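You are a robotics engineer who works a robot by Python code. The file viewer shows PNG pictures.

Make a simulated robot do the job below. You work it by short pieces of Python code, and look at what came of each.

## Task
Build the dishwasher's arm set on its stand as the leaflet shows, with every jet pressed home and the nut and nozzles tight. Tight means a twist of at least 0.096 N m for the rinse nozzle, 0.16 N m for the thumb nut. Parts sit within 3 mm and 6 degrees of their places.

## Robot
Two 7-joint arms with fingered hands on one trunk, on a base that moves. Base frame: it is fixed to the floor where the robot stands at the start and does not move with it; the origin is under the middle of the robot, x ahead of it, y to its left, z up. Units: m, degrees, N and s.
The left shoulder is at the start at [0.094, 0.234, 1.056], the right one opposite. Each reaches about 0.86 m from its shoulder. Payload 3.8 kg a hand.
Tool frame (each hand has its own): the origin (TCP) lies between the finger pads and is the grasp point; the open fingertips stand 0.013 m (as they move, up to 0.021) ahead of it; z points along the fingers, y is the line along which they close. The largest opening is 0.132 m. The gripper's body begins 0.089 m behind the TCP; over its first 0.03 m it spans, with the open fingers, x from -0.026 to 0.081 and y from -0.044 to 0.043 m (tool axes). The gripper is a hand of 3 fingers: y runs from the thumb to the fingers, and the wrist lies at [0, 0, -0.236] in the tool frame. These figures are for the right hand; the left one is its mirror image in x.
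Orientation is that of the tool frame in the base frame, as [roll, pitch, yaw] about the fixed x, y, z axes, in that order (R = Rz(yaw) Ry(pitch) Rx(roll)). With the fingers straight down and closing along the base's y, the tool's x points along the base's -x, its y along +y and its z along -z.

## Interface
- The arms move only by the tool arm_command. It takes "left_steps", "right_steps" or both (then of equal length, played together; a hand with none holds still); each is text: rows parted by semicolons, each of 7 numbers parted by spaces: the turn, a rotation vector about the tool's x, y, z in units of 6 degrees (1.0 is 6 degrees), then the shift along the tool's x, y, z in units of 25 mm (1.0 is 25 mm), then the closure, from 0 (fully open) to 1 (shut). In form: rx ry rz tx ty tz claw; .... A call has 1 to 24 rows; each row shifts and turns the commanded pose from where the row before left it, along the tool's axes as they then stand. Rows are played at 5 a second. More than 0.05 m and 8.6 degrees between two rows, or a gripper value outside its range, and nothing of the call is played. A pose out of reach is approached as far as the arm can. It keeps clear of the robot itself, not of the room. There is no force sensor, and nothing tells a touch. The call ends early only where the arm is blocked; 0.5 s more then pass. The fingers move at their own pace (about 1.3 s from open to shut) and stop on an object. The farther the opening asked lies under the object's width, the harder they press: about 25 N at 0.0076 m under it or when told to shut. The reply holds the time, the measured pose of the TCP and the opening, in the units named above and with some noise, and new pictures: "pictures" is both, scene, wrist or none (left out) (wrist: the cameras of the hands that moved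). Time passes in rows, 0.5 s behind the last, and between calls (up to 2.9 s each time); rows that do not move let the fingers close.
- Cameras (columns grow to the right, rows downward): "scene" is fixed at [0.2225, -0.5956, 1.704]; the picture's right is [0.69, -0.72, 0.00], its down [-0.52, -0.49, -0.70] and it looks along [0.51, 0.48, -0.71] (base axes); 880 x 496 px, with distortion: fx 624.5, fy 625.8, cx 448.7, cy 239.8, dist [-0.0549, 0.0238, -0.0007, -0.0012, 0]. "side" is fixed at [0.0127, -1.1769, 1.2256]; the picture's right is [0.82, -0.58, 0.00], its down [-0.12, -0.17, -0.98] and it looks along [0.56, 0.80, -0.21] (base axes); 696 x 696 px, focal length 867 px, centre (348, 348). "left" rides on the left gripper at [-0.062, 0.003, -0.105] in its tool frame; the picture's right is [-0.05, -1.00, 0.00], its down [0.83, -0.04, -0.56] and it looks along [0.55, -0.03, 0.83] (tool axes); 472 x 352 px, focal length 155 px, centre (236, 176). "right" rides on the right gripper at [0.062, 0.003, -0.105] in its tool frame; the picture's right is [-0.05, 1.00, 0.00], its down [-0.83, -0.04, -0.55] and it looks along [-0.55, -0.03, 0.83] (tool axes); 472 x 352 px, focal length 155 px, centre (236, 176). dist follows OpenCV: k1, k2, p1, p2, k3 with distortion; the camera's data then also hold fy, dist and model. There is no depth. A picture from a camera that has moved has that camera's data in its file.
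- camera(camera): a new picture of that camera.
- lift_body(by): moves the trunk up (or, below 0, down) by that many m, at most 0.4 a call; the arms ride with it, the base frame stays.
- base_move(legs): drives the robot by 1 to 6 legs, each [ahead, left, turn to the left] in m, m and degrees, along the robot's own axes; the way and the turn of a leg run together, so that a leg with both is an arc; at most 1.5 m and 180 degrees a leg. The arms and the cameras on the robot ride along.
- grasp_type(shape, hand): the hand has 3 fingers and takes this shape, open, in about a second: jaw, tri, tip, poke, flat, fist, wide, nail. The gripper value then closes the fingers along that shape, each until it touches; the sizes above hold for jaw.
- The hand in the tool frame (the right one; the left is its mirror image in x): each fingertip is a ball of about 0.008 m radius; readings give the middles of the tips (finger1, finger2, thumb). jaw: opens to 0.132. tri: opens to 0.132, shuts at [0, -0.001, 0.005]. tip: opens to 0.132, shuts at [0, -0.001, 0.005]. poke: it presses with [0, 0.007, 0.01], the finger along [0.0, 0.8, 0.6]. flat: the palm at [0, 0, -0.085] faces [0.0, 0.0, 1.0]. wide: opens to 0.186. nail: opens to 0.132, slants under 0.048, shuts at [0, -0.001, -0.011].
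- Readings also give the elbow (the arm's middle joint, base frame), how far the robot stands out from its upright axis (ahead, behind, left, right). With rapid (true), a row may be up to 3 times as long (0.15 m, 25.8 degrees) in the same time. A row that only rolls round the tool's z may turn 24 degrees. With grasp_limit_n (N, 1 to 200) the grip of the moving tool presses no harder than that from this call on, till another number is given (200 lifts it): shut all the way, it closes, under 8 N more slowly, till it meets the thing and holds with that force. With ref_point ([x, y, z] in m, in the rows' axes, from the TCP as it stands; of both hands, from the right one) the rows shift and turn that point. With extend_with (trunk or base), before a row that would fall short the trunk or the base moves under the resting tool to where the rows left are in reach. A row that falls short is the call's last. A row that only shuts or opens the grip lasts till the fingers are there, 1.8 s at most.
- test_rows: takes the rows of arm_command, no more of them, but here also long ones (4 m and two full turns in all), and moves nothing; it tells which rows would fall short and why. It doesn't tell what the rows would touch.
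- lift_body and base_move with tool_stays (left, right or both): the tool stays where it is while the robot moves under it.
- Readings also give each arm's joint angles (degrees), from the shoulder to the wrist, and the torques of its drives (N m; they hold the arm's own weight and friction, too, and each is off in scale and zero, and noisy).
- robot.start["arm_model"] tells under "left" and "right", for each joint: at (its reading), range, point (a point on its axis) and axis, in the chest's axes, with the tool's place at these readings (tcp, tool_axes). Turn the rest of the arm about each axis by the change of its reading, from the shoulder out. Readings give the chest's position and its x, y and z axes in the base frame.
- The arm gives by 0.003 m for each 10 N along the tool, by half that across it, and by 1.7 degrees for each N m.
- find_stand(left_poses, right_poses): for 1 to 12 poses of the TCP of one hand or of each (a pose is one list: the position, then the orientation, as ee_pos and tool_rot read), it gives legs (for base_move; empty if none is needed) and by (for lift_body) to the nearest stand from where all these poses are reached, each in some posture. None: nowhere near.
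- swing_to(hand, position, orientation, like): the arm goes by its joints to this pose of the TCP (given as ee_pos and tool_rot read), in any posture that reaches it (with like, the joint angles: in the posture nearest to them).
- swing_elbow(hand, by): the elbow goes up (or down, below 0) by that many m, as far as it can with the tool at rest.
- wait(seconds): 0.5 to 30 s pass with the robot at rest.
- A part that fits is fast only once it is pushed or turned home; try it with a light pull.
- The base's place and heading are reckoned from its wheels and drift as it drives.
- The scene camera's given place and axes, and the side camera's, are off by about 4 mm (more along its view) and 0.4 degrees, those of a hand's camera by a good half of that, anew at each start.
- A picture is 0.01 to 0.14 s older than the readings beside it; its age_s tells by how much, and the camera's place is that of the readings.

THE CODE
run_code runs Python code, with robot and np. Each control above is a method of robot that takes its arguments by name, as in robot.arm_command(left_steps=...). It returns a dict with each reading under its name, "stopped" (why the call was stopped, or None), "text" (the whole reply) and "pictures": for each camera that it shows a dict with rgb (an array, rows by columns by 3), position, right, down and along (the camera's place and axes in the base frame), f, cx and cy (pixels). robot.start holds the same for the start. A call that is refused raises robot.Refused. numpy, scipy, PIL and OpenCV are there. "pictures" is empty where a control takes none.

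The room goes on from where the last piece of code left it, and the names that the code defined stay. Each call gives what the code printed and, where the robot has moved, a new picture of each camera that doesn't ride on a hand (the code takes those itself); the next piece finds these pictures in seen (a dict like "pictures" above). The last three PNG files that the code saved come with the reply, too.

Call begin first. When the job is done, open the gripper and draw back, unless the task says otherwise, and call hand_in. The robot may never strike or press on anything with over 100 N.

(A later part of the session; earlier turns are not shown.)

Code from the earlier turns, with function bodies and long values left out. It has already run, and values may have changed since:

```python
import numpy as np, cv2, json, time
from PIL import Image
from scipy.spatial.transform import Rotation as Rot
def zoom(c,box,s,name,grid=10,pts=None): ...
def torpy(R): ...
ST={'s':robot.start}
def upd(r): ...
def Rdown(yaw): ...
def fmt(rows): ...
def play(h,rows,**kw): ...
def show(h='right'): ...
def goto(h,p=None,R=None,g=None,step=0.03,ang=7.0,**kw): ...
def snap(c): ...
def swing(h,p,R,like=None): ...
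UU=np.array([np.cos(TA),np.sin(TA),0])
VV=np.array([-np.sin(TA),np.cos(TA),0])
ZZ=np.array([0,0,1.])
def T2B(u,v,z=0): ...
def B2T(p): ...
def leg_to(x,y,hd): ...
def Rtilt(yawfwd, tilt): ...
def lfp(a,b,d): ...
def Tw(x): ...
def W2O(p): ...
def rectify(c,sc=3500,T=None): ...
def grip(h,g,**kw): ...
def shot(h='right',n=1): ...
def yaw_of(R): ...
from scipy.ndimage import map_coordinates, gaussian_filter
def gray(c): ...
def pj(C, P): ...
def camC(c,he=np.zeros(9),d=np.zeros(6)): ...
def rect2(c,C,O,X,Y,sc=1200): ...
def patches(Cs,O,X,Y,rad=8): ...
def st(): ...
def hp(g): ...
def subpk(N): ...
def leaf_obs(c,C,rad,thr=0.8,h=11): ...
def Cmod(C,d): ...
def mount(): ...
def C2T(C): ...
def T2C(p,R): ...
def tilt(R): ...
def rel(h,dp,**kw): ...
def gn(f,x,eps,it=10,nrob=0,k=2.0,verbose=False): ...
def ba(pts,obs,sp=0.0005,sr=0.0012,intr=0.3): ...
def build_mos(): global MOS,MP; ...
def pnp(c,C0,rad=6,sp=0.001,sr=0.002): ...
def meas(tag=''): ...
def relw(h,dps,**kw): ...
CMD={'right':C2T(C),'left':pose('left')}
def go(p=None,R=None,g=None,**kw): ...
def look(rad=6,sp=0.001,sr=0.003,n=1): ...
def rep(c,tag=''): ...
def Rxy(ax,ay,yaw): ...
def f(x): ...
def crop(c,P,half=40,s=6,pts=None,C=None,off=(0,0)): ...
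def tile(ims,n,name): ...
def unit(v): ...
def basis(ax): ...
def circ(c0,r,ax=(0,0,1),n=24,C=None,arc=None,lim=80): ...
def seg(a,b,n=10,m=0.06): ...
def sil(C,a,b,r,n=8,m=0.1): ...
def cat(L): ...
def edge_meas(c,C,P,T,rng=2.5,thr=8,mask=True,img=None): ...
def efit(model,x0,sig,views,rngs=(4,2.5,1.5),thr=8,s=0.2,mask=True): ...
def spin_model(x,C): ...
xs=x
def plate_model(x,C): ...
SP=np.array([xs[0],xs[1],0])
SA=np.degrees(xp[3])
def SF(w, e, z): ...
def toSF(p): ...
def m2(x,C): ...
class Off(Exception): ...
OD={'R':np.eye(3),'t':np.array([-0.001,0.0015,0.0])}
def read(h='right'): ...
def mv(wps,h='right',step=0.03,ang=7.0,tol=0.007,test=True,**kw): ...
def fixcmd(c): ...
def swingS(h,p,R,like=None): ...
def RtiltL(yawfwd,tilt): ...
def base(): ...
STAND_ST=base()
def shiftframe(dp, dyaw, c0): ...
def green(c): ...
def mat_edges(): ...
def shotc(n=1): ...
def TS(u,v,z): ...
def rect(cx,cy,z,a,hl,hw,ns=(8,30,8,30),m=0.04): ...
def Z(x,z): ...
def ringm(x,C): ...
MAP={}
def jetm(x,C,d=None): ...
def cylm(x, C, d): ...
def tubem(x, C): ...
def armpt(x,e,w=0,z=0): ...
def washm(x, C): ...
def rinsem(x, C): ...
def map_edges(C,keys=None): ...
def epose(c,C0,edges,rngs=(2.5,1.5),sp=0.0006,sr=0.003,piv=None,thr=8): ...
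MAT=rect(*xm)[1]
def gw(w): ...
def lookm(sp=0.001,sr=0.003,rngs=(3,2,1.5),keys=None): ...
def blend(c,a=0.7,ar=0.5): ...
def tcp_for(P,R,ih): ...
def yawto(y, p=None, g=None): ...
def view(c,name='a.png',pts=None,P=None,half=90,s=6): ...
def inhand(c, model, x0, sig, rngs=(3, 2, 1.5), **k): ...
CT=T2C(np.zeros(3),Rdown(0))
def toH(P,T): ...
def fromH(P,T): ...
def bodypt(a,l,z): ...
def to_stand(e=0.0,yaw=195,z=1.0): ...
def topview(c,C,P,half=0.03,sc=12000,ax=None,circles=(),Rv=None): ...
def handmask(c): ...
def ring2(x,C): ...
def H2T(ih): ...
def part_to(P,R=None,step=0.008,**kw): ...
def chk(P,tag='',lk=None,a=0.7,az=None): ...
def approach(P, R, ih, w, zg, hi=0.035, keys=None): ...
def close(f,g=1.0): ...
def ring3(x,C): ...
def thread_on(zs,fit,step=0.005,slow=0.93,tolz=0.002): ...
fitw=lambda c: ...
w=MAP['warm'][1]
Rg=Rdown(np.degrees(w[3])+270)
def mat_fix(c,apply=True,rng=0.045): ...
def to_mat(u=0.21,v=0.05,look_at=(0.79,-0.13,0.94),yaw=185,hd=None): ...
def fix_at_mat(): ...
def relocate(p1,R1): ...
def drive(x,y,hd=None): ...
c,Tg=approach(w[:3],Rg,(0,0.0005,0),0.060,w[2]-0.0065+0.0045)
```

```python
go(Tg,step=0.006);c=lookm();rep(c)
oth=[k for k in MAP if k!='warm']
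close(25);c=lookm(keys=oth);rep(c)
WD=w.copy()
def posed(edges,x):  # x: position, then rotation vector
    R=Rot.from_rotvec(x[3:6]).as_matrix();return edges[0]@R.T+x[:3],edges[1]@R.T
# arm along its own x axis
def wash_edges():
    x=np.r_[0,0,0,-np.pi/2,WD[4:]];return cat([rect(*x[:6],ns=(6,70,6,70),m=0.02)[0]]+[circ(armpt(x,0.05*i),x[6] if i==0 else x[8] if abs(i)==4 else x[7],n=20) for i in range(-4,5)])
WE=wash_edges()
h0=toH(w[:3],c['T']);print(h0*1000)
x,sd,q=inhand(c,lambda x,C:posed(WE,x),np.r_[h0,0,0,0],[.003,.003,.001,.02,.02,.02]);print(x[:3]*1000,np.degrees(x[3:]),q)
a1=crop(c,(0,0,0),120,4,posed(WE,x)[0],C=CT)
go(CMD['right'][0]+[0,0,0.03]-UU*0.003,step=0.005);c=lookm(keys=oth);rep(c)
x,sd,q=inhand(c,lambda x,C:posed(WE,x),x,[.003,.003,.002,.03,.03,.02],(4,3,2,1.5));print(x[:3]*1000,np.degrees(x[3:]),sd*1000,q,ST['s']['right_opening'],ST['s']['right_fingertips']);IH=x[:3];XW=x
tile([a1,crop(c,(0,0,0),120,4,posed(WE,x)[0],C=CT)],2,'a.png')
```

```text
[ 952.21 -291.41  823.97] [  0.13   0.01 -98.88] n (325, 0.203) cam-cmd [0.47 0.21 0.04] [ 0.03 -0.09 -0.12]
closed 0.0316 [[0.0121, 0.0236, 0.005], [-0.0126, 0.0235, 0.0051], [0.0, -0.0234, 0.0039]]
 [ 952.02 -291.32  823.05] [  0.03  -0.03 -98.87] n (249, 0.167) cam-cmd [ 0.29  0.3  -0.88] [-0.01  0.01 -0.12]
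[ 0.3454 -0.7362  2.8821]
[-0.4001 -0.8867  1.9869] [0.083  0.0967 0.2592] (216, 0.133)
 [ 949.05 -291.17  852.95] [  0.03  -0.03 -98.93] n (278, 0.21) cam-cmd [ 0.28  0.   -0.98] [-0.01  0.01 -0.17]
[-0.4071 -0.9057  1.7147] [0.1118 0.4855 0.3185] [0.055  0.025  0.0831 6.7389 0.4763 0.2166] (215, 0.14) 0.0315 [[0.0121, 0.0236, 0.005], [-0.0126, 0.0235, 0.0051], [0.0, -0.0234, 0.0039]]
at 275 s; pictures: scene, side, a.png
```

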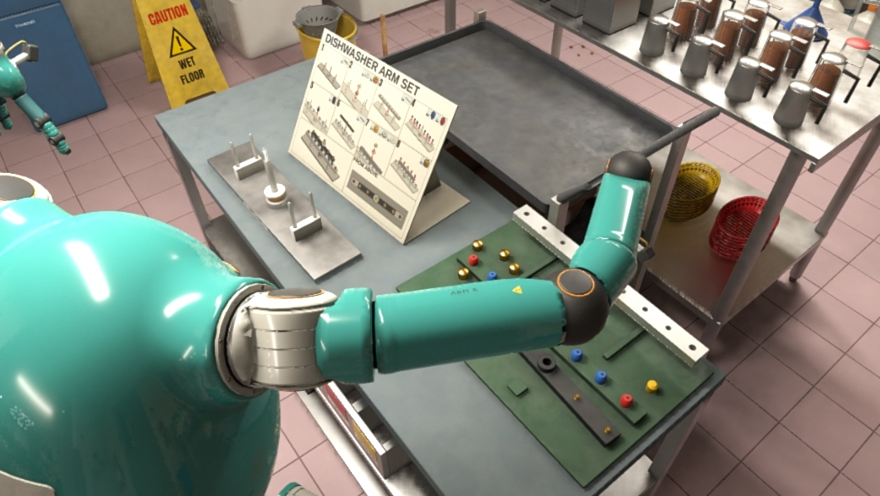

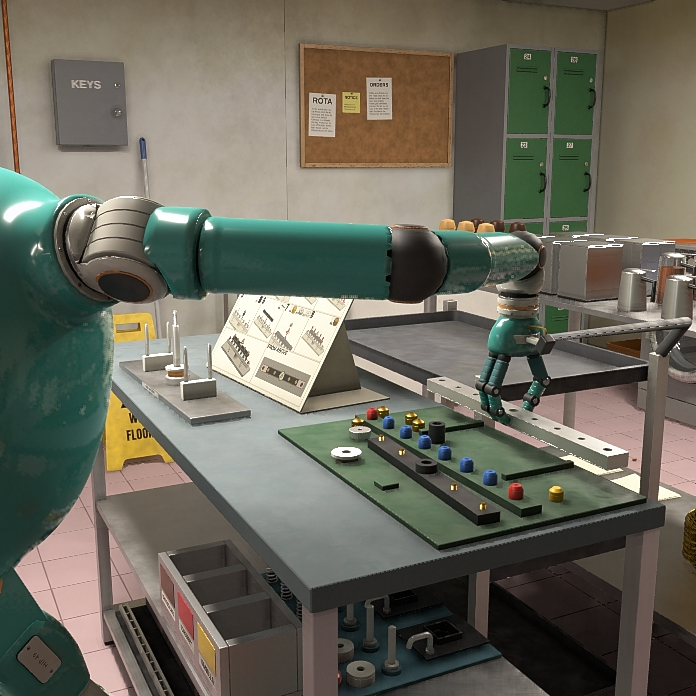

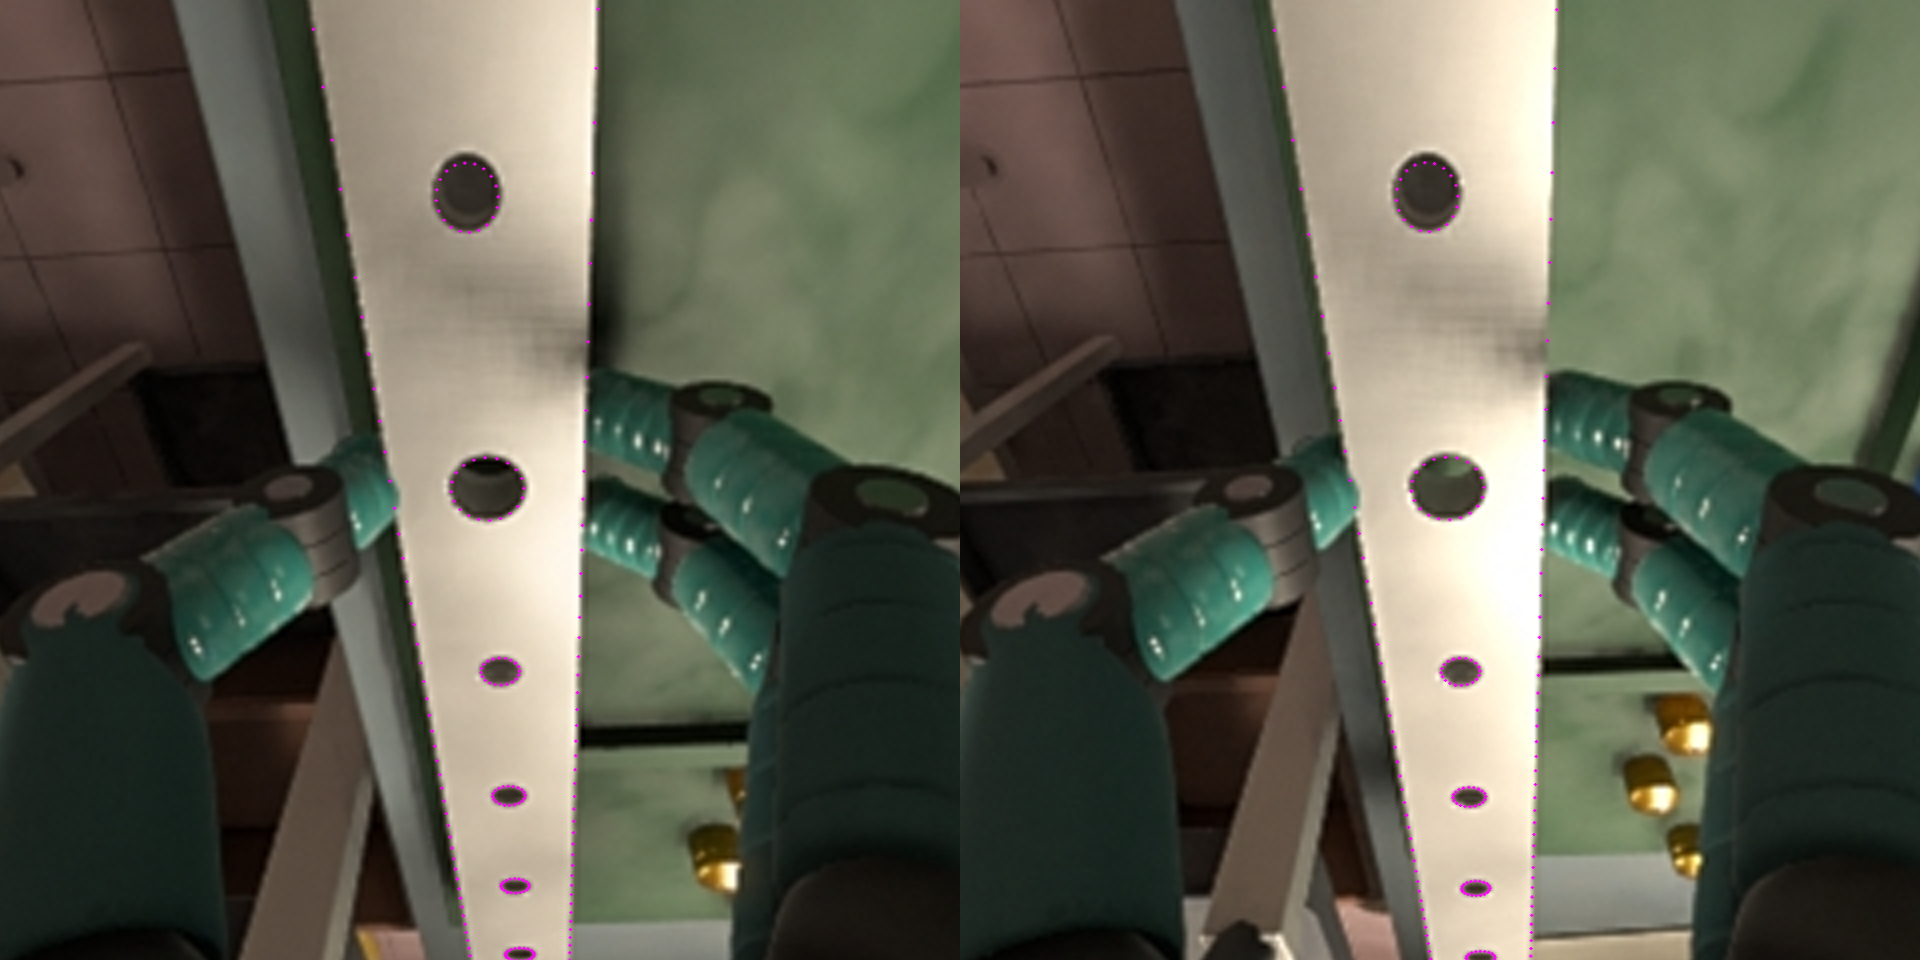

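```python
del MAP['warm']
def wash_e(d):
    x=np.r_[0,0,0,-np.pi/2,d];return cat([rect(*x[:6],ns=(6,50,6,50),m=0.02)[0]]+[circ(armpt(x,0.05*i),x[6] if i==0 else x[8] if abs(i)==4 else x[7],n=24) for i in range(-4,5)])
def fitarm(c,x0=None,rngs=(2.5,1.5)):
    return inhand(c,lambda x,C:posed(wash_e(x[6:]),x),XW if x0 is None else x0,[.003,.003,.002,.01,.03,.02,.001,.0005,.0005,.0005,.0005],rngs)
x,sd,q=fitarm(c,np.r_[XW[:6],0.220,0.018,0.0074,0.005,0.0057]);print(x[:3]*1000,np.degrees(x[3:6]),x[6:]*1000,q);XW=x;IH=x[:3]
p=CMD['right'][0];mv([(p-UU*0.04+[0,0,0.04],),(p-UU*0.12-VV*0.02+[0,0,0.15],)],step=0.015)
YA=SA+270
def to_stand(e=0.0,yaw=195,z=1.0,step=0.03):
    p=CMD['right'][0]
    if p[2]<z-0.03: go((p[0],p[1],z-0.03),step=step)
    if step<0.03: go(bodypt(0.43,-0.29,z),step=step)
    yawto(yaw,bodypt(0.43,-0.29,z))
    x0,y0,_=base();t=np.array(STAND_ST[:2])+(SF(0,e,0)-SF(0,0,0))[:2];k=(t[1]-y0)/0.46
    drive(t[0]+0.001*k,t[1]-0.010*k,STAND_ST[2]);shiftframe((-0.001*k,0.010*k),0,CMD['right'][0])
    upd(robot.wait(seconds=0.5))
    c=look(24,0.01,0.01);print('n',c['n'])
    if c['n']<15: raise Off('no fix')
    relocate(*c['T']);return c
c=to_stand(0,YA,1.01,0.02);show()
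x,sd,q=fitarm(c,rngs=(4,2.5,1.5));print(x[:3]*1000,np.degrees(x[3:6]),x[6:]*1000,q);XW=x;IH=x[:3]
Image.fromarray(crop(c,(0,0,0),200,3,posed(wash_e(x[6:]),x)[0],C=CT)).save('a.png')
```

```text
[ 0.3699 -0.9623  2.6453] [0.4646 0.3021 0.3012] [220.5788  18.1689   7.2588   4.8755   5.0385] (218, 0.138)
n 56
fix [1.5 1.1 0.1] -0.31
right [0.6527, 0.3504, 1.0105] [-179.7, 0.2, -95.7] open 0.0314 q [86.1, 84.4, -41.4, 116.3, -76.6, 104.4, 82.2] elb [0.5552, 0.0801, 1.1685]
[ 0.0631 -0.9685  1.9139] [-0.3532  0.6399  0.2904] [220.3709  18.2383   7.2362   4.6768   5.1943] (209, 0.164)
at 286 s; pictures: scene, side, a.png
```

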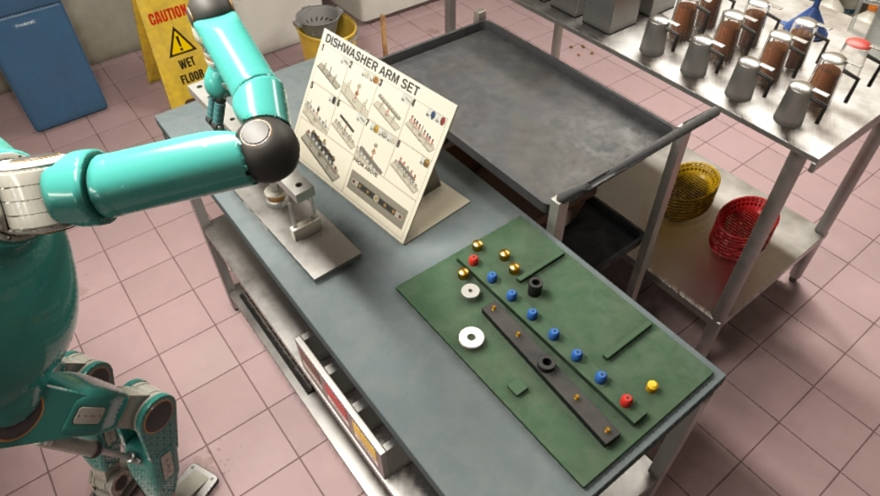

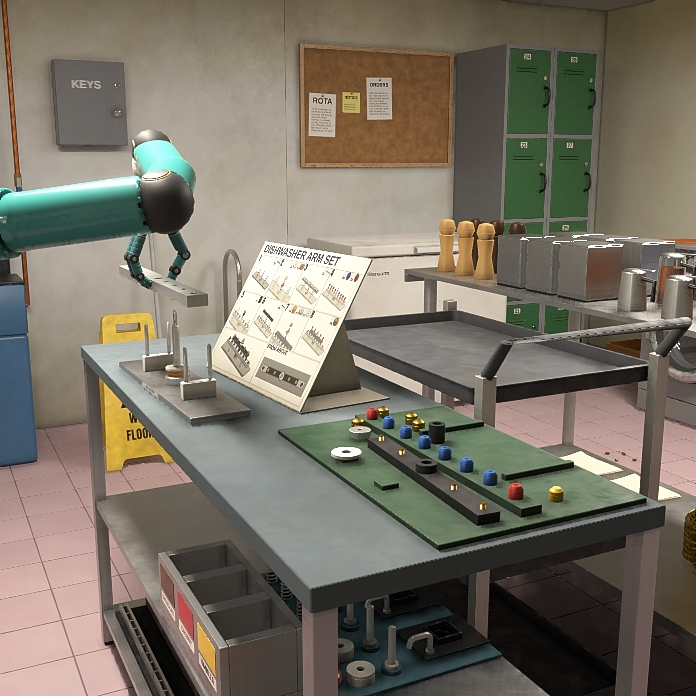

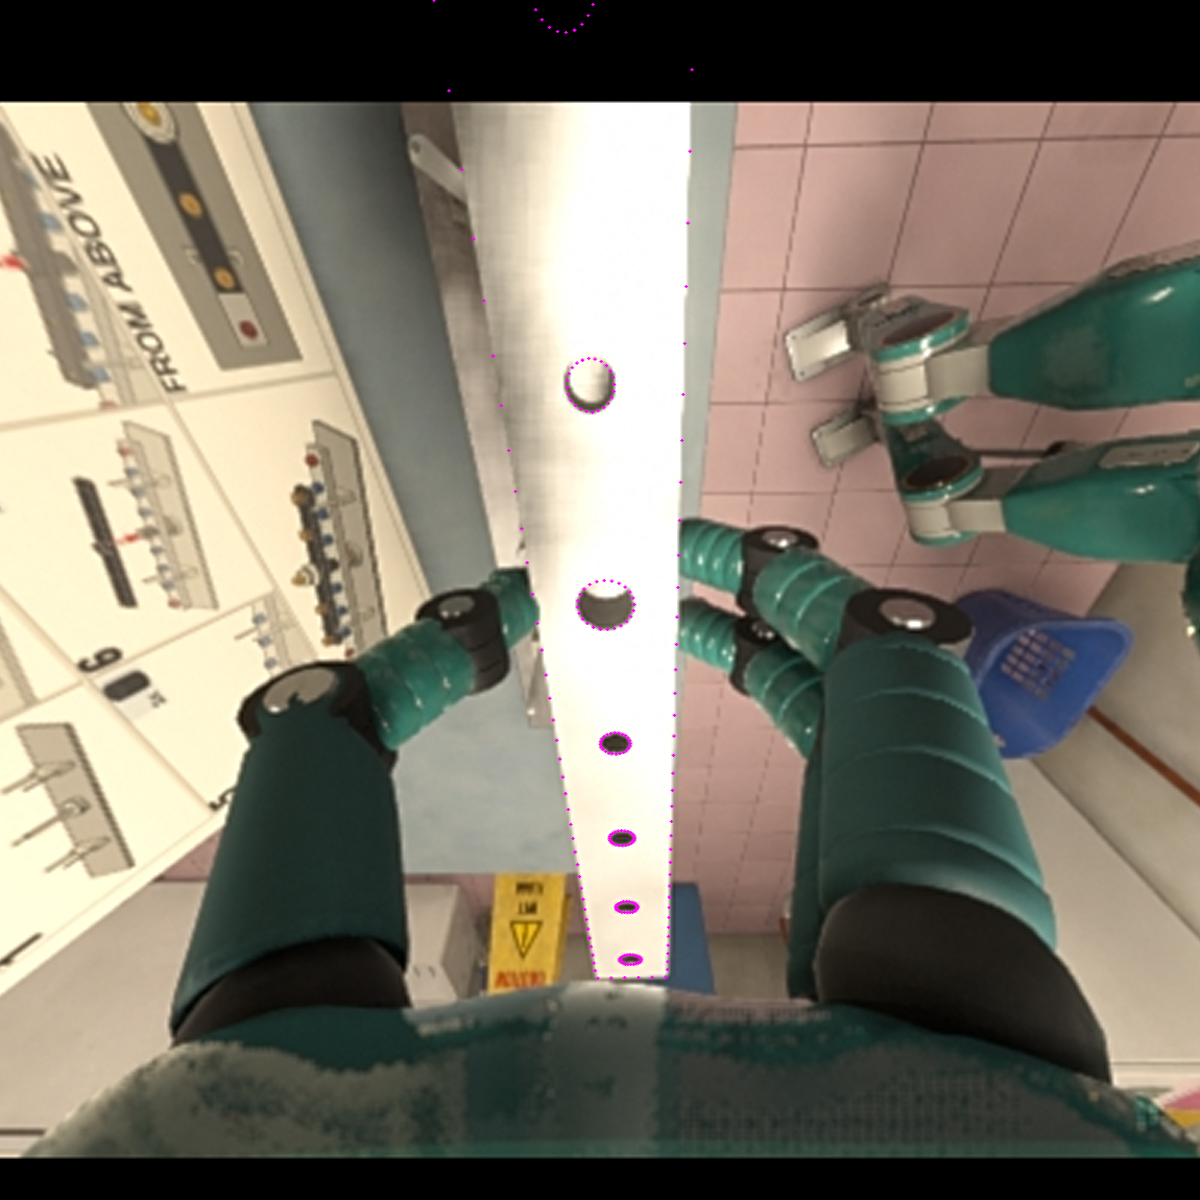

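```python
def armR(x,yaw): return Rot.from_euler('z',yaw,degrees=True).as_matrix()@Rot.from_rotvec(x[3:6]).as_matrix().T@Rdown(0)
XW[:3]=[0.0002,-0.00096,0.0023];XW[3:6]=np.radians([0,0.48,0.3]);IH=XW[:3].copy();Rg=armR(XW,YA)
def arm_down(zs,fit,ed,step=0.005,tolz=0.002):
    ims=[]
    for z in zs:
        P=SF(0,0,z);part_to(P,step=0.012 if z>0.97 else step);c=chk(P,z,a=0.8 if z>0.97 else 0.35,az=0.7 if z>0.965 else 0)
        x=fit(c);Ra=c['T'][1]@Rdown(0).T@Rot.from_rotvec(x[3:6]).as_matrix()
        er=Rot.from_matrix(Ra@Rot.from_euler('z',YA,degrees=True).as_matrix().T).as_rotvec()
        print('   ih',(x[:3]*1000).round(2),np.degrees(x[3:6]).round(2),'arm rot err',np.degrees(er).round(2))
        p,R=CMD['right'];rv=Rot.from_matrix(c['T'][1]@R.T).as_rotvec();CMD['right']=(p,Rot.from_rotvec(rv*(0.7 if z>0.965 else 0.3)).as_matrix()@R)
        pts=np.vstack([spin_model(xs,c['C'])[0][24:40]]+[circ(SF(w_,e_,0.902),0.002,n=8)[0] for w_ in(-.0229,.0229) for e_ in(-.1252,.1252)])
        ims.append(crop(c,P,70,3,pts,off=(0,25)))
        if fromH(IH,c['T'])[2]-z>tolz and z<0.97 or np.linalg.norm(x[:2]-IH[:2])>0.0015 or np.degrees(np.abs(er[1:]).max())>1.5: print('CAUGHT');tile(ims,4,'a.png');raise Off('caught')
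    tile(ims,4,'a.png');return c
fa=lambda c:fitarm(c)[0]
c=arm_down((1.0,0.985,0.975,0.958,0.948,0.943),fa,None)
```

```text
1.0 part err [-0.36  0.06  0.34] tilt [-0.09 -0.36] n 53 open 0.0314 tq [14.25, 5.2, 5.9, -1.95, 0.07, 0.16, -0.18]
   ih [ 0.12 -0.97  1.99] [-0.44  0.39  0.29] arm rot err [0.07 0.48 0.08]
0.985 part err [-0.08  0.59  0.71] tilt [-0.13 -0.39] n 49 open 0.0314 tq [13.25, 5.34, 5.81, -1.75, -0.04, 0.06, -0.16]
   ih [ 0.11 -0.96  1.93] [-0.53  0.73  0.3 ] arm rot err [0.4  0.57 0.1 ]
0.975 part err [ 0.23 -0.16  0.37] tilt [ 0.14 -0.75] n 46 open 0.0314 tq [13.61, 5.01, 5.82, -1.66, -0.05, 0.11, -0.13]
   ih [ 0.1  -0.96  1.95] [-0.29  0.4   0.29] arm rot err [-0.32  0.11  0.09]
0.958 part err [-0.13  0.07 -0.1 ] tilt [-0.11 -0.45] n 41 open 0.0313 tq [13.63, 5.22, 5.73, -0.87, -0.08, 0.17, -0.18]
   ih [ 0.21 -0.88  2.04] [-0.37  0.69  0.27] arm rot err [ 0.28  0.4  -0.21]
0.948 part err [-0.49 -0.8  -0.  ] tilt [-0.11 -0.57] n 34 open 0.0313 tq [13.93, 5.29, 5.7, -1.41, -0.14, 0.08, -0.1]
   ih [ 0.36 -0.91  2.3 ] [-0.36  0.51  0.24] arm rot err [-0.02  0.41 -0.2 ]
0.943 part err [-0.13  0.05  0.23] tilt [-0.09 -0.5 ] n 34 open 0.0313 tq [13.17, 5.43, 5.86, -1.05, -0.05, 0.07, -0.12]
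   ih [ 0.32 -0.91  2.28] [-0.25  0.52  0.26] arm rot err [ 0.04  0.28 -0.13]
at 293 s; pictures: scene, side, a.png
```

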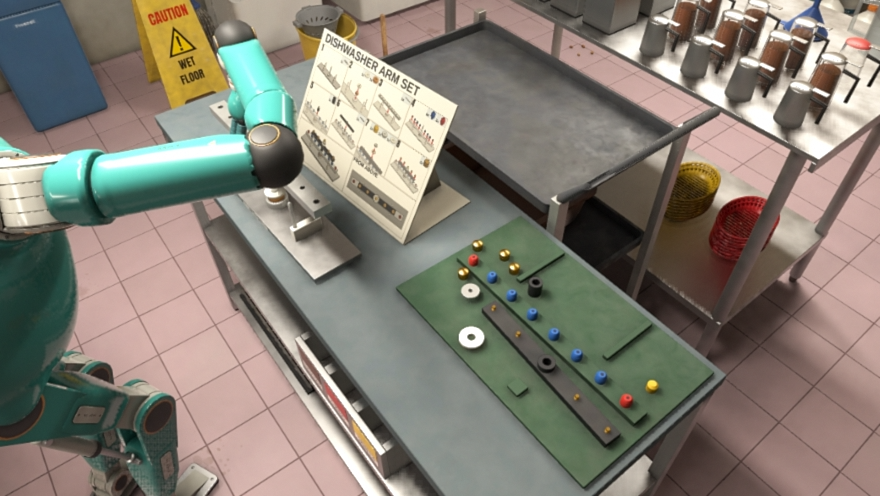

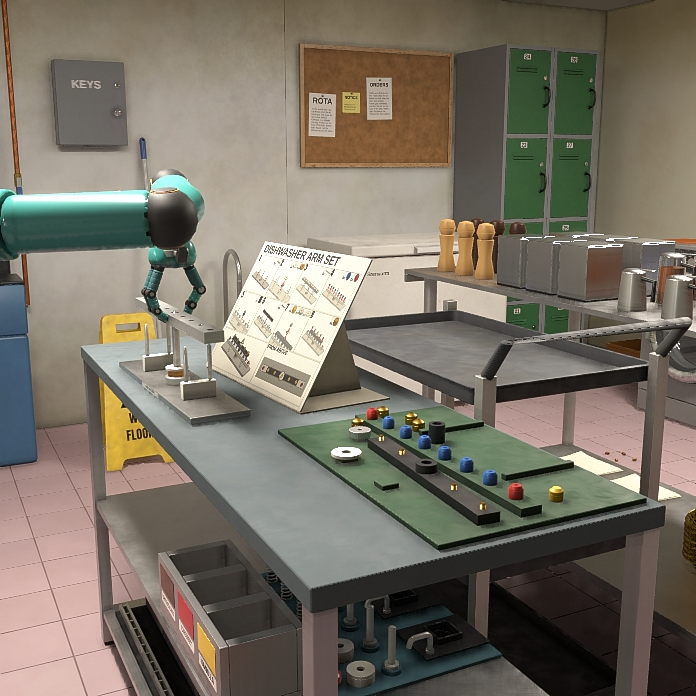

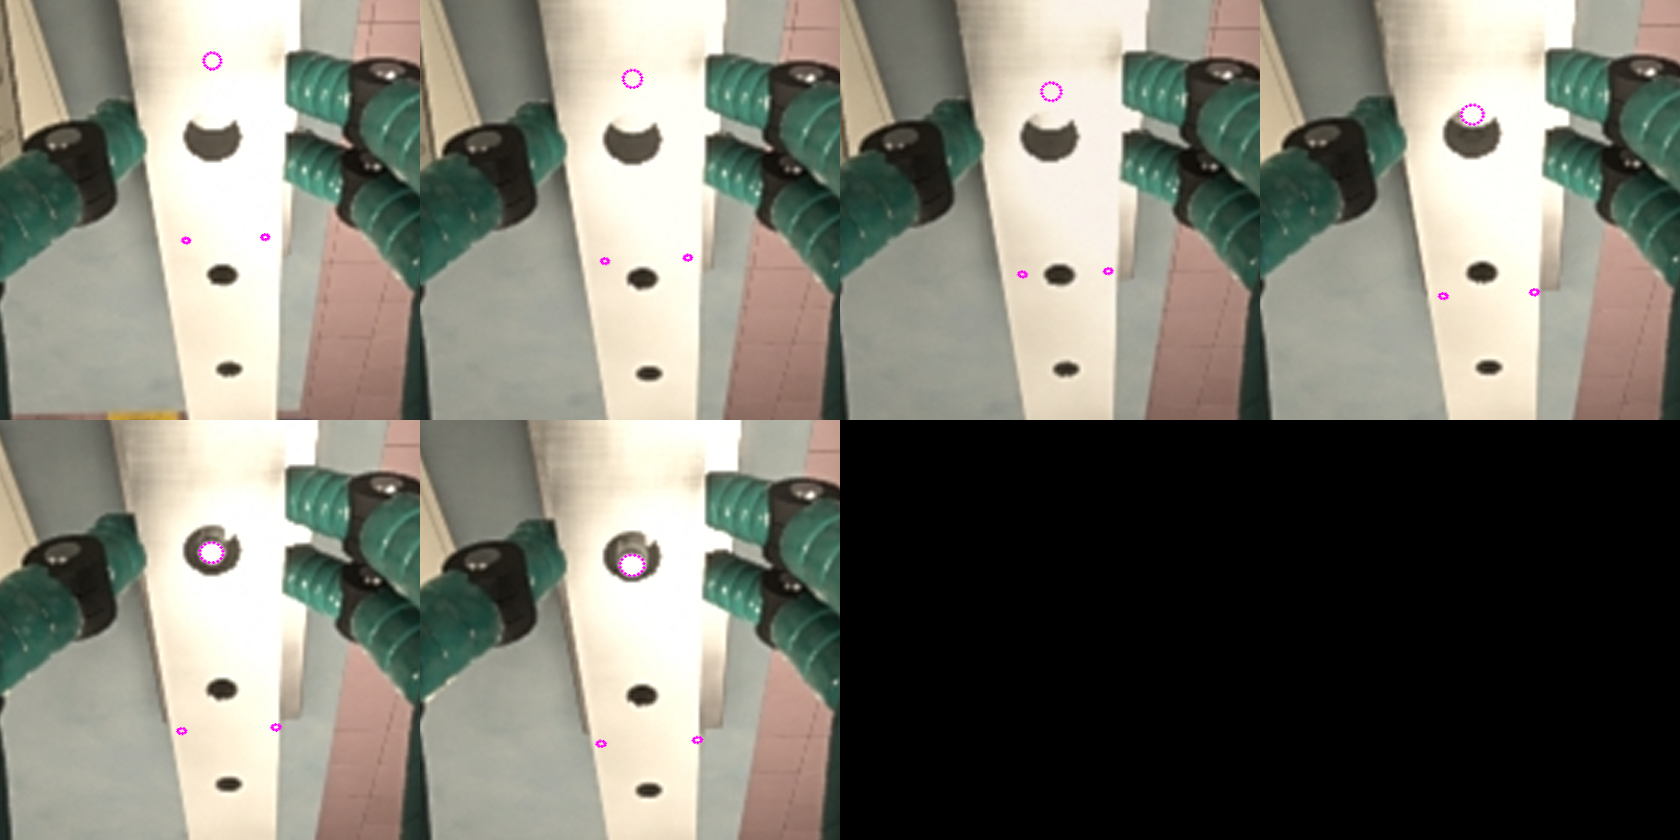

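```python
c=arm_down((0.938,0.934,0.928,0.923,0.917,0.905,0.888,0.870),fa,None,step=0.004)
print(c['T'][0])
zoom(snap('side'),(110,260,260,420),6,'b.png',0)
```

```text
0.938 part err [0.33 0.08 0.23] tilt [-0.11 -0.52] n 33 open 0.0313 tq [13.41, 5.56, 5.93, -0.96, -0.08, 0.05, -0.15]
   ih [ 0.3  -0.93  2.25] [-0.1   0.51  0.25] arm rot err [ 0.    0.15 -0.18]
0.934 part err [-0.06  0.47  0.26] tilt [-0.1  -0.51] n 32 open 0.0313 tq [13.08, 6.18, 5.97, -1.3, -0.13, 0.04, -0.18]
   ih [ 0.15 -0.9   2.04] [0.04 0.44 0.25] arm rot err [-0.08  0.01 -0.13]
0.928 part err [-0.14 -0.68 -0.03] tilt [-0.12 -0.52] n 28 open 0.0313 tq [13.35, 6.17, 6.02, -0.51, -0.08, 0.05, -0.13]
   ih [ 0.29 -0.91  2.17] [-0.45  0.58  0.26] arm rot err [ 0.1   0.5  -0.14]
0.923 part err [-0.07 -0.12  0.19] tilt [-0.04 -0.49] n 27 open 0.0313 tq [13.16, 5.56, 5.87, -0.42, -0.07, 0.08, -0.08]
   ih [ 0.47 -0.93  2.37] [0.02 0.5  0.24] arm rot err [ 0.   -0.03 -0.17]
0.917 part err [-0.34 -0.73 -0.08] tilt [-0.12 -0.49] n 25 open 0.0313 tq [14.03, 5.61, 5.78, -1.03, -0.09, 0.17, -0.18]
   ih [ 0.15 -0.89  2.04] [0.01 0.49 0.27] arm rot err [-0.01  0.05 -0.13]
0.905 part err [ 0.27 -0.25  0.27] tilt [-0.09 -0.45] n 21 open 0.0313 tq [13.26, 5.92, 6.0, -0.75, -0.08, 0.05, -0.15]
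   ih [ 0.12 -0.93  2.16] [-0.4   0.55  0.33] arm rot err [ 0.14  0.42 -0.02]
0.888 part err [ 0.09 -0.1  -0.03] tilt [-0.06 -0.48] n 21 open 0.0313 tq [12.96, 5.72, 5.92, -0.66, -0.14, 0.05, -0.13]
   ih [ 0.37 -0.89  2.16] [-0.36  0.68  0.3 ] arm rot err [ 0.24  0.34 -0.08]
0.87 part err [ 0.41 -0.36  0.64] tilt [-0.12 -0.55] n 19 open 0.0313 tq [12.94, 5.7, 5.92, 0.12, -0.27, 0.02, -0.06]
   ih [ 0.44 -0.82  1.92] [-0.46  0.6   0.34] arm rot err [ 0.11  0.51 -0.07]
[0.6901 0.3517 0.8683]
at 301 s; pictures: scene, side, a.png, b.png
```

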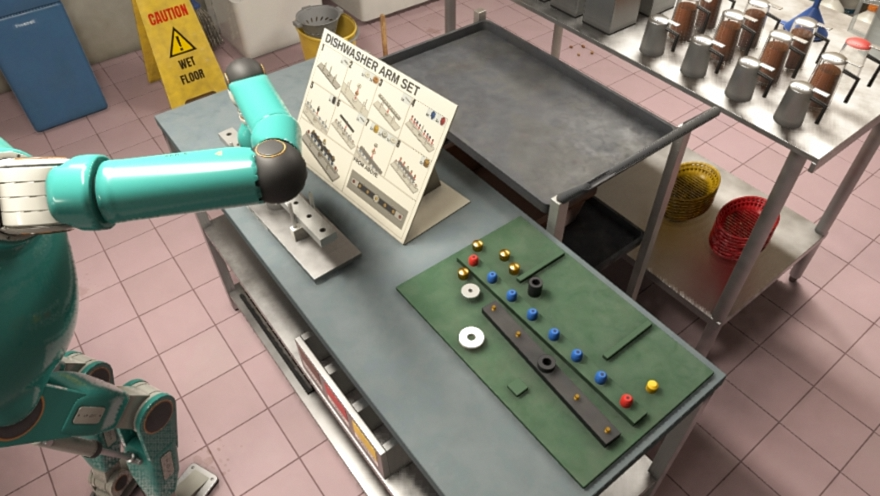

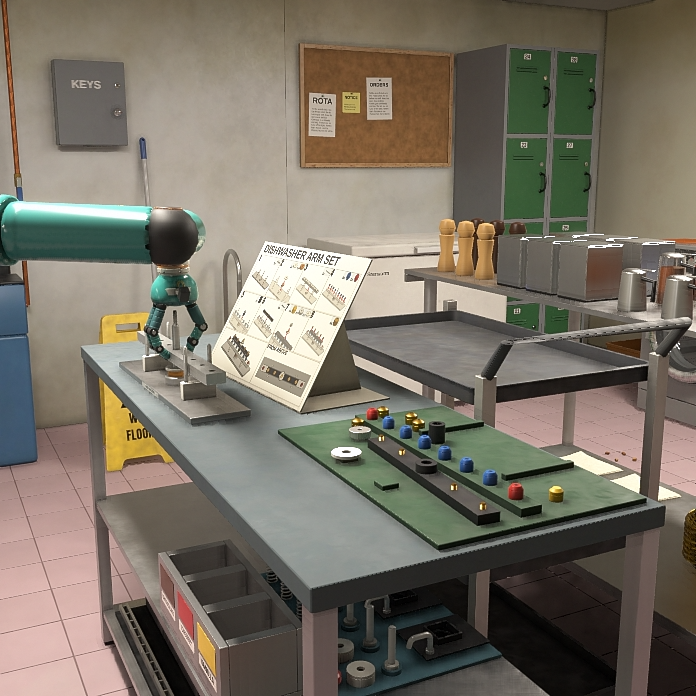

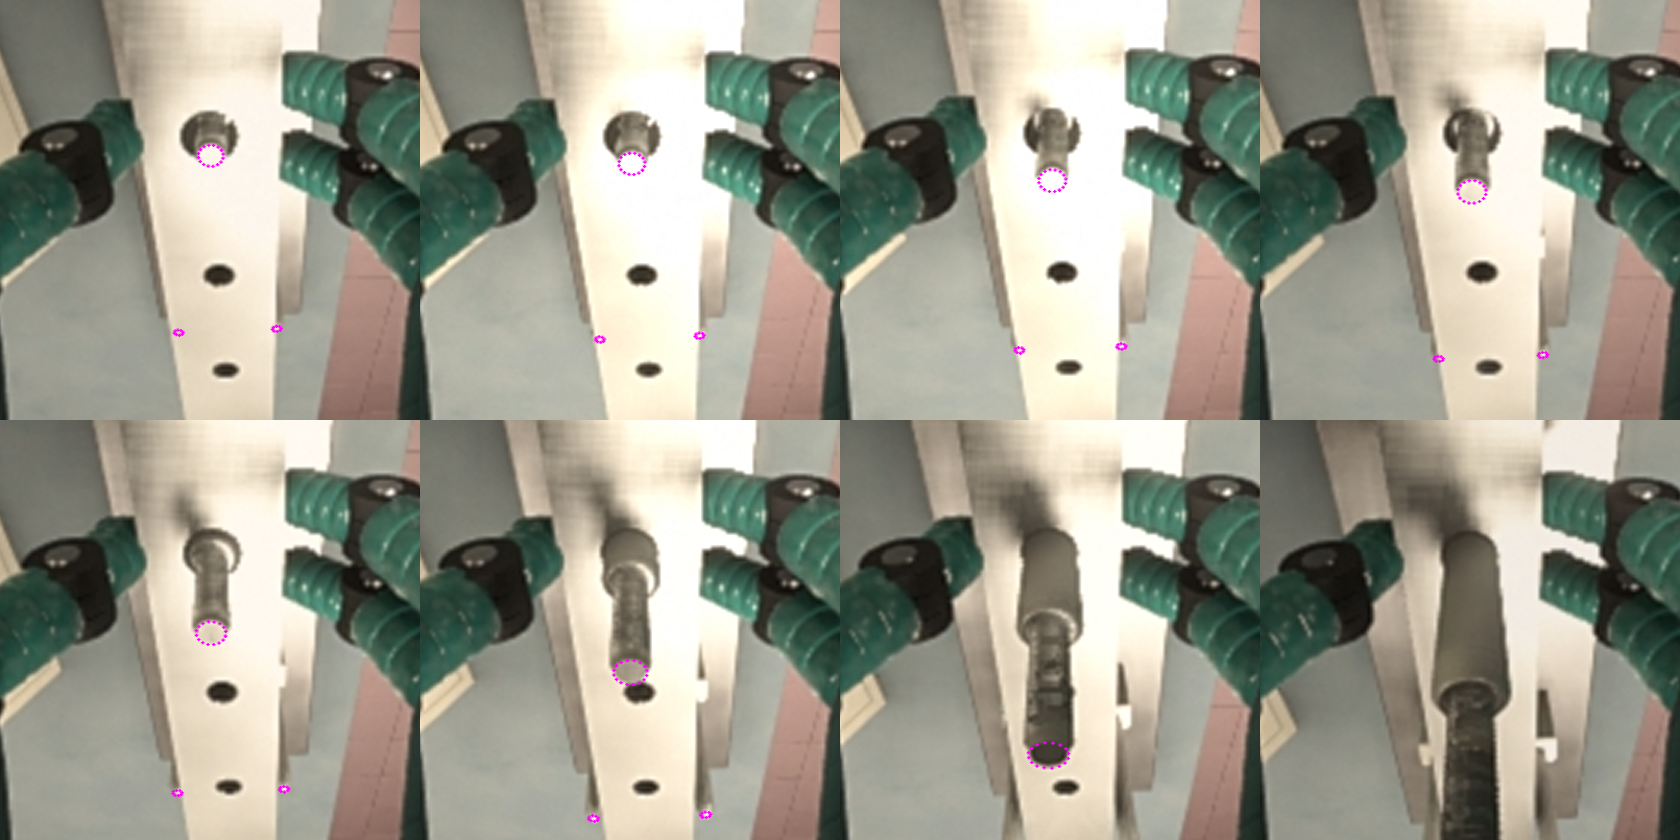

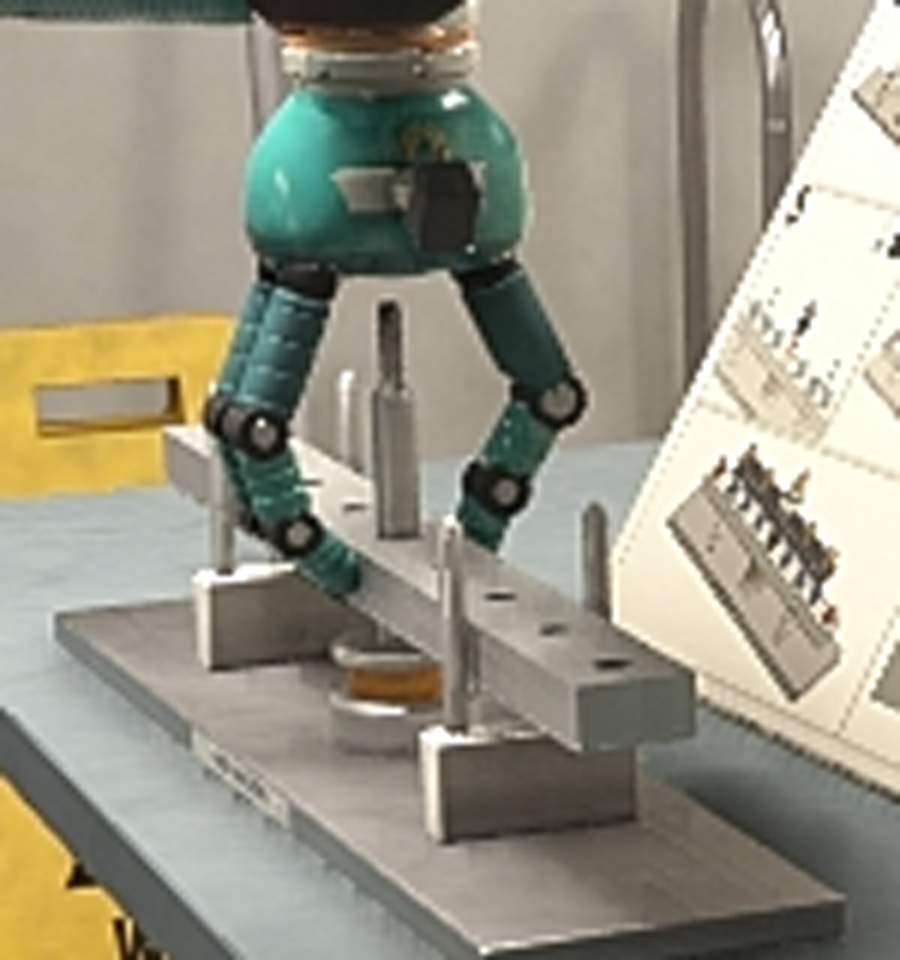

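```python
part_to(SF(0,0,0.8652),step=0.002);c=chk(SF(0,0,0.8652),a=0.2,az=0)
grip('right',gw(0.056));upd(robot.wait(seconds=0.5));c2=look()
go(CMD['right'][0]+[0,0,0.115],step=0.02)
AV=[c2]
for e,w_,z,y in((0.0,0,0.98,225),(0.09,0.0,0.945,185),(0.17,0.02,0.93,185),(0.17,0.02,0.99,185),(-0.09,0.02,0.99,185),(-0.09,0.02,0.94,185),(-0.17,0.02,0.93,185),(-0.17,0.02,0.99,200)):
    go(SF(w_,e,z),Rdown(y));c=look();rep(c);blend(c,0.5,0.5);AV.append(c)
WA,sd,q=efit(washm,np.r_[SP[:2],0.855,np.radians(SA),0.220,0.018,0.0073,0.0048,0.0052],[.001,.001,.003,.01,.001,.001,.001,.001,.001],AV,(4,2.5,1.5));print(WA*1000,np.degrees(WA[3]),SA,q,toSF(WA[:3])*1000)
for i in(-4,-3,-2,-1,1,2,3,4):
    x,sd,q=efit(lambda x,C:circ(x[:3],x[3],n=24),np.r_[armpt(WA,0.05*i),0.005],[.001,.001,.0005,.001],AV,(2,1.5));print(i,(toSF(x[:3])*1000).round(2),round(x[3]*1000,2),q)
tile([crop(AV[i],SF(0,e,0.855),110,4,washm(WA,None)[0]) for i,e in((3,0.15),(7,-0.15))],2,'a.png')
```

```text
part err [0.29 0.38 0.49] tilt [ 0.07 -0.44] n 19 open 0.0313 tq [13.96, 5.85, 5.84, -0.38, 0.07, 0.16, -0.12]
 [688.63 351.81 980.36] [   0.11    0.09 -135.03] n 59 cam-cmd [-0.11 -0.19  0.36] [ 0.09 -0.11 -0.03]
 [697.81 441.97 944.93] [   0.06   -0.19 -175.05] n 51 cam-cmd [-1.1   0.54 -0.07] [-0.19 -0.06 -0.05]
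 [727.28 519.71 929.94] [   0.08    0.04 -174.94] n 38 cam-cmd [-0.55  1.05 -0.06] [ 0.04 -0.08  0.06]
 [727.65 517.68 990.73] [   0.24    0.17 -174.96] n 54 cam-cmd [-0.17 -0.97  0.73] [ 0.17 -0.24  0.04]
 [699.49 260.13 989.66] [   0.15    0.21 -174.99] n 56 cam-cmd [ 1.06 -0.2  -0.34] [ 0.21 -0.15  0.01]
 [698.73 259.87 938.84] [   0.07    0.03 -175.03] n 44 cam-cmd [ 0.29 -0.45 -1.16] [ 0.03 -0.07 -0.03]
 [689.97 180.12 929.11] [  -0.04   -0.08 -174.95] n 38 cam-cmd [ 0.57 -0.72 -0.89] [-0.08  0.04  0.05]
 [690.12 180.09 990.36] [   0.14    0.01 -159.96] n 62 cam-cmd [ 0.72 -0.75  0.36] [ 0.01 -0.14  0.04]
[ 689.2613  352.6525  856.2049 -116.9942  220.363    18.1347    7.5063    4.7209    5.745 ] -6.703276317800204 -6.489766339291004 (888, 0.157) [  0.4484   0.7007 856.2049]
-4 [  -0.47 -199.5   856.01] 5.97 (91, 0.097)
-3 [  -0.15 -149.45  856.13] 4.84 (144, 0.134)
-2 [  0.13 -99.35 856.17] 4.74 (168, 0.104)
-1 [  0.26 -49.28 856.23] 4.77 (202, 0.152)
1 [  0.68  50.76 856.15] 4.62 (177, 0.153)
2 [  0.76 100.7  856.09] 4.64 (188, 0.157)
3 [  1.03 150.81 856.22] 4.65 (141, 0.151)
4 [  1.23 200.9  856.13] 5.61 (149, 0.146)
at 316 s; pictures: scene, side, a.png
```

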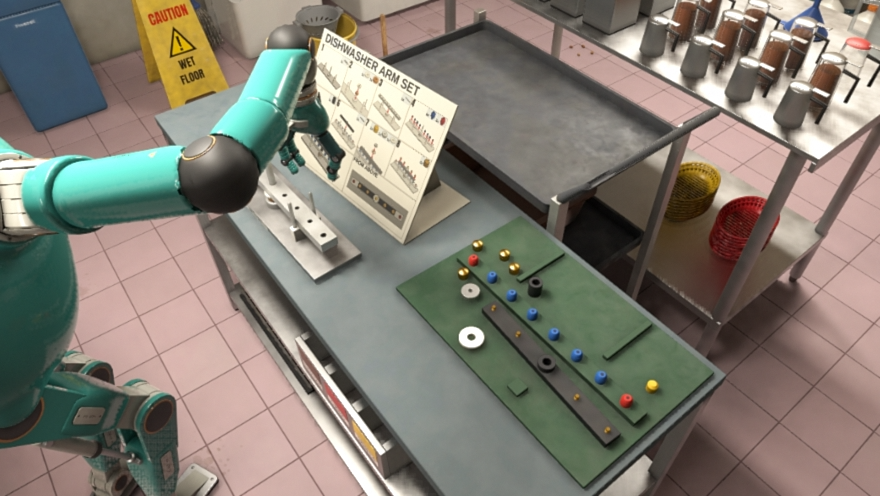

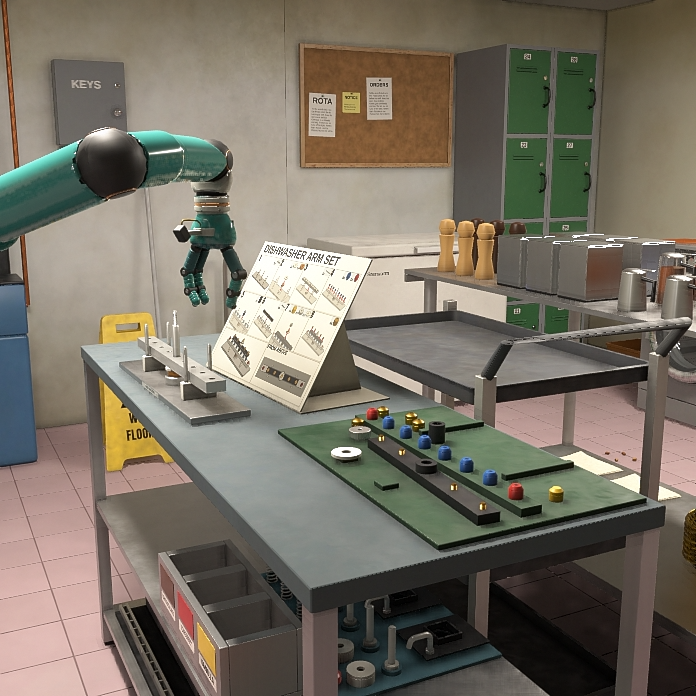

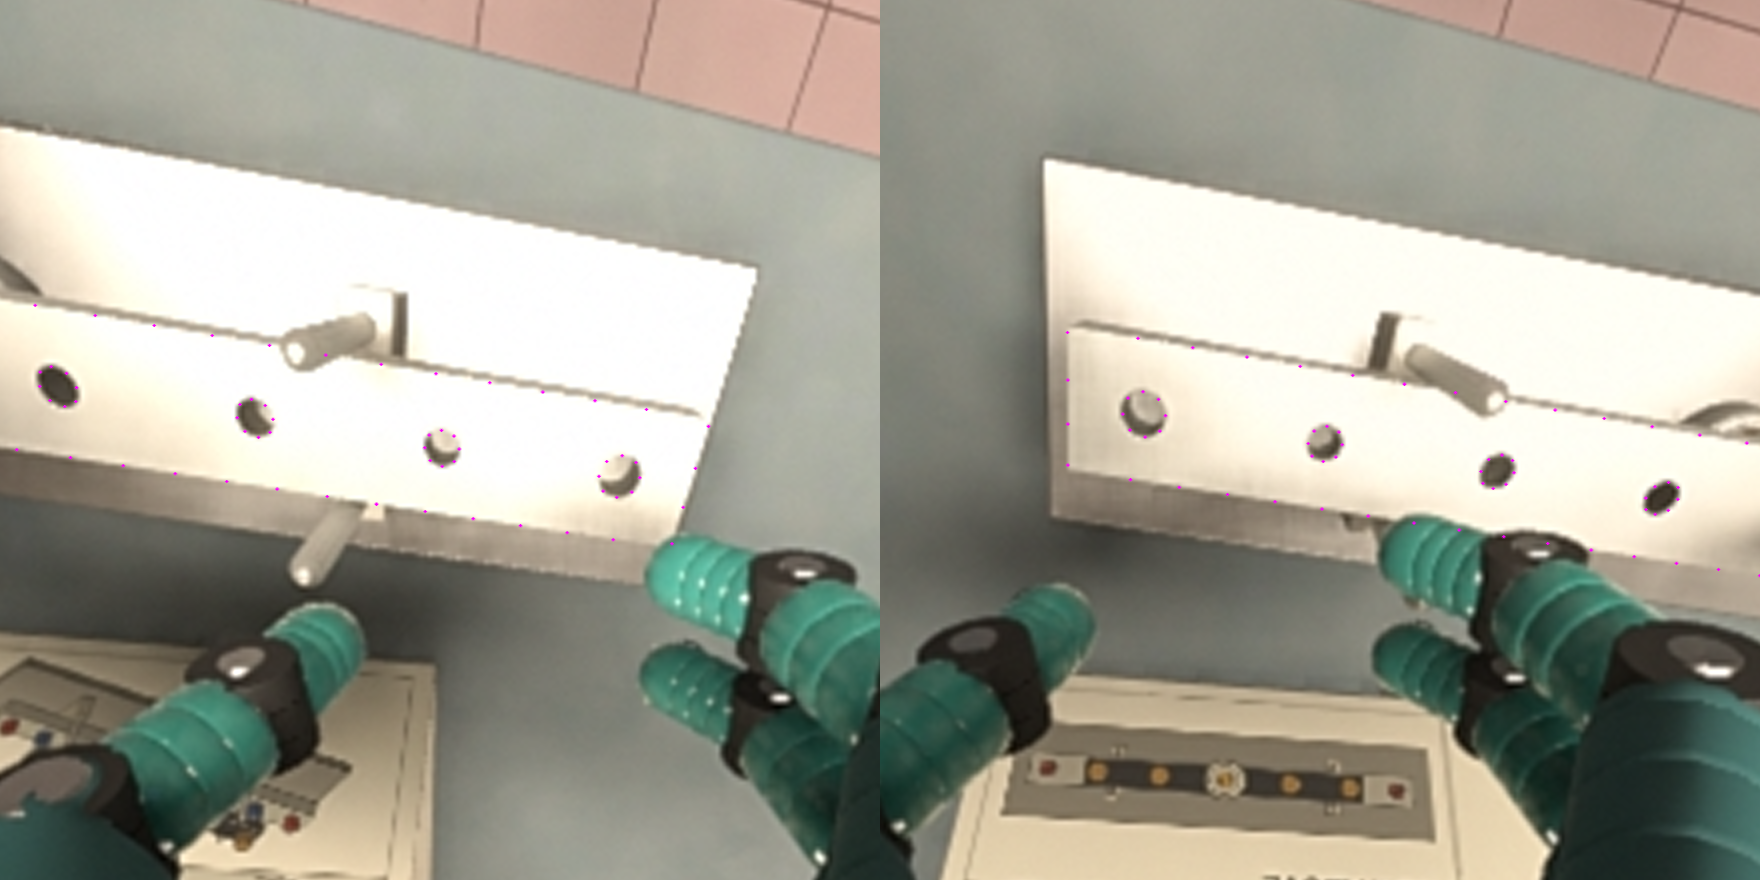

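```python
to_mat(0.21,0.07)
b=MAP['j5'][1];Rg=Rdown(172);RACKZ=0.8080
c,Tg=approach(b,Rg,(0,0.0028,0),0.034,RACKZ+0.0140)
go(Tg,step=0.005);c=lookm();rep(c);show();print(ST['s']['right_fingertips'])
view(c,pts=map_edges(c['C'])[0],half=70)
zoom(snap('side'),(390,400,510,490),10,'b.png',0)
```

```text
matfix 6.0 -1.5 score 616 next 345
(527, 0.153)
fix [ 0.4  0.3 -1.3] 0.37
 [ 809.66 -296.2   858.21] [  0.09   0.17 172.18] n (525, 0.199) cam-cmd [0.69 0.19 1.21] [ 0.17 -0.09  0.18]
 [ 809.27 -296.35  837.41] [  0.02   0.13 172.18] n (422, 0.23) cam-cmd [ 0.3   0.03 -0.59] [ 0.13 -0.02  0.18]
 [ 809.31 -296.83  823.22] [  0.17  -0.14 172.04] n (368, 0.234) cam-cmd [ 0.34 -0.45  1.22] [-0.18 -0.16 -0.01]
right [0.8164, -0.272, 0.8246] [-179.8, 0.3, 173.3] open 0.033 q [65.8, 97.4, -63.1, 92.3, -81.5, 69.4, 129.9] elb [0.5632, -0.398, 1.1645]
[[0.0121, 0.0238, 0.0046], [-0.0115, 0.0255, 0.0049], [0.0007, -0.0258, 0.0032]]
at 329 s; pictures: scene, side, a.png, b.png
```

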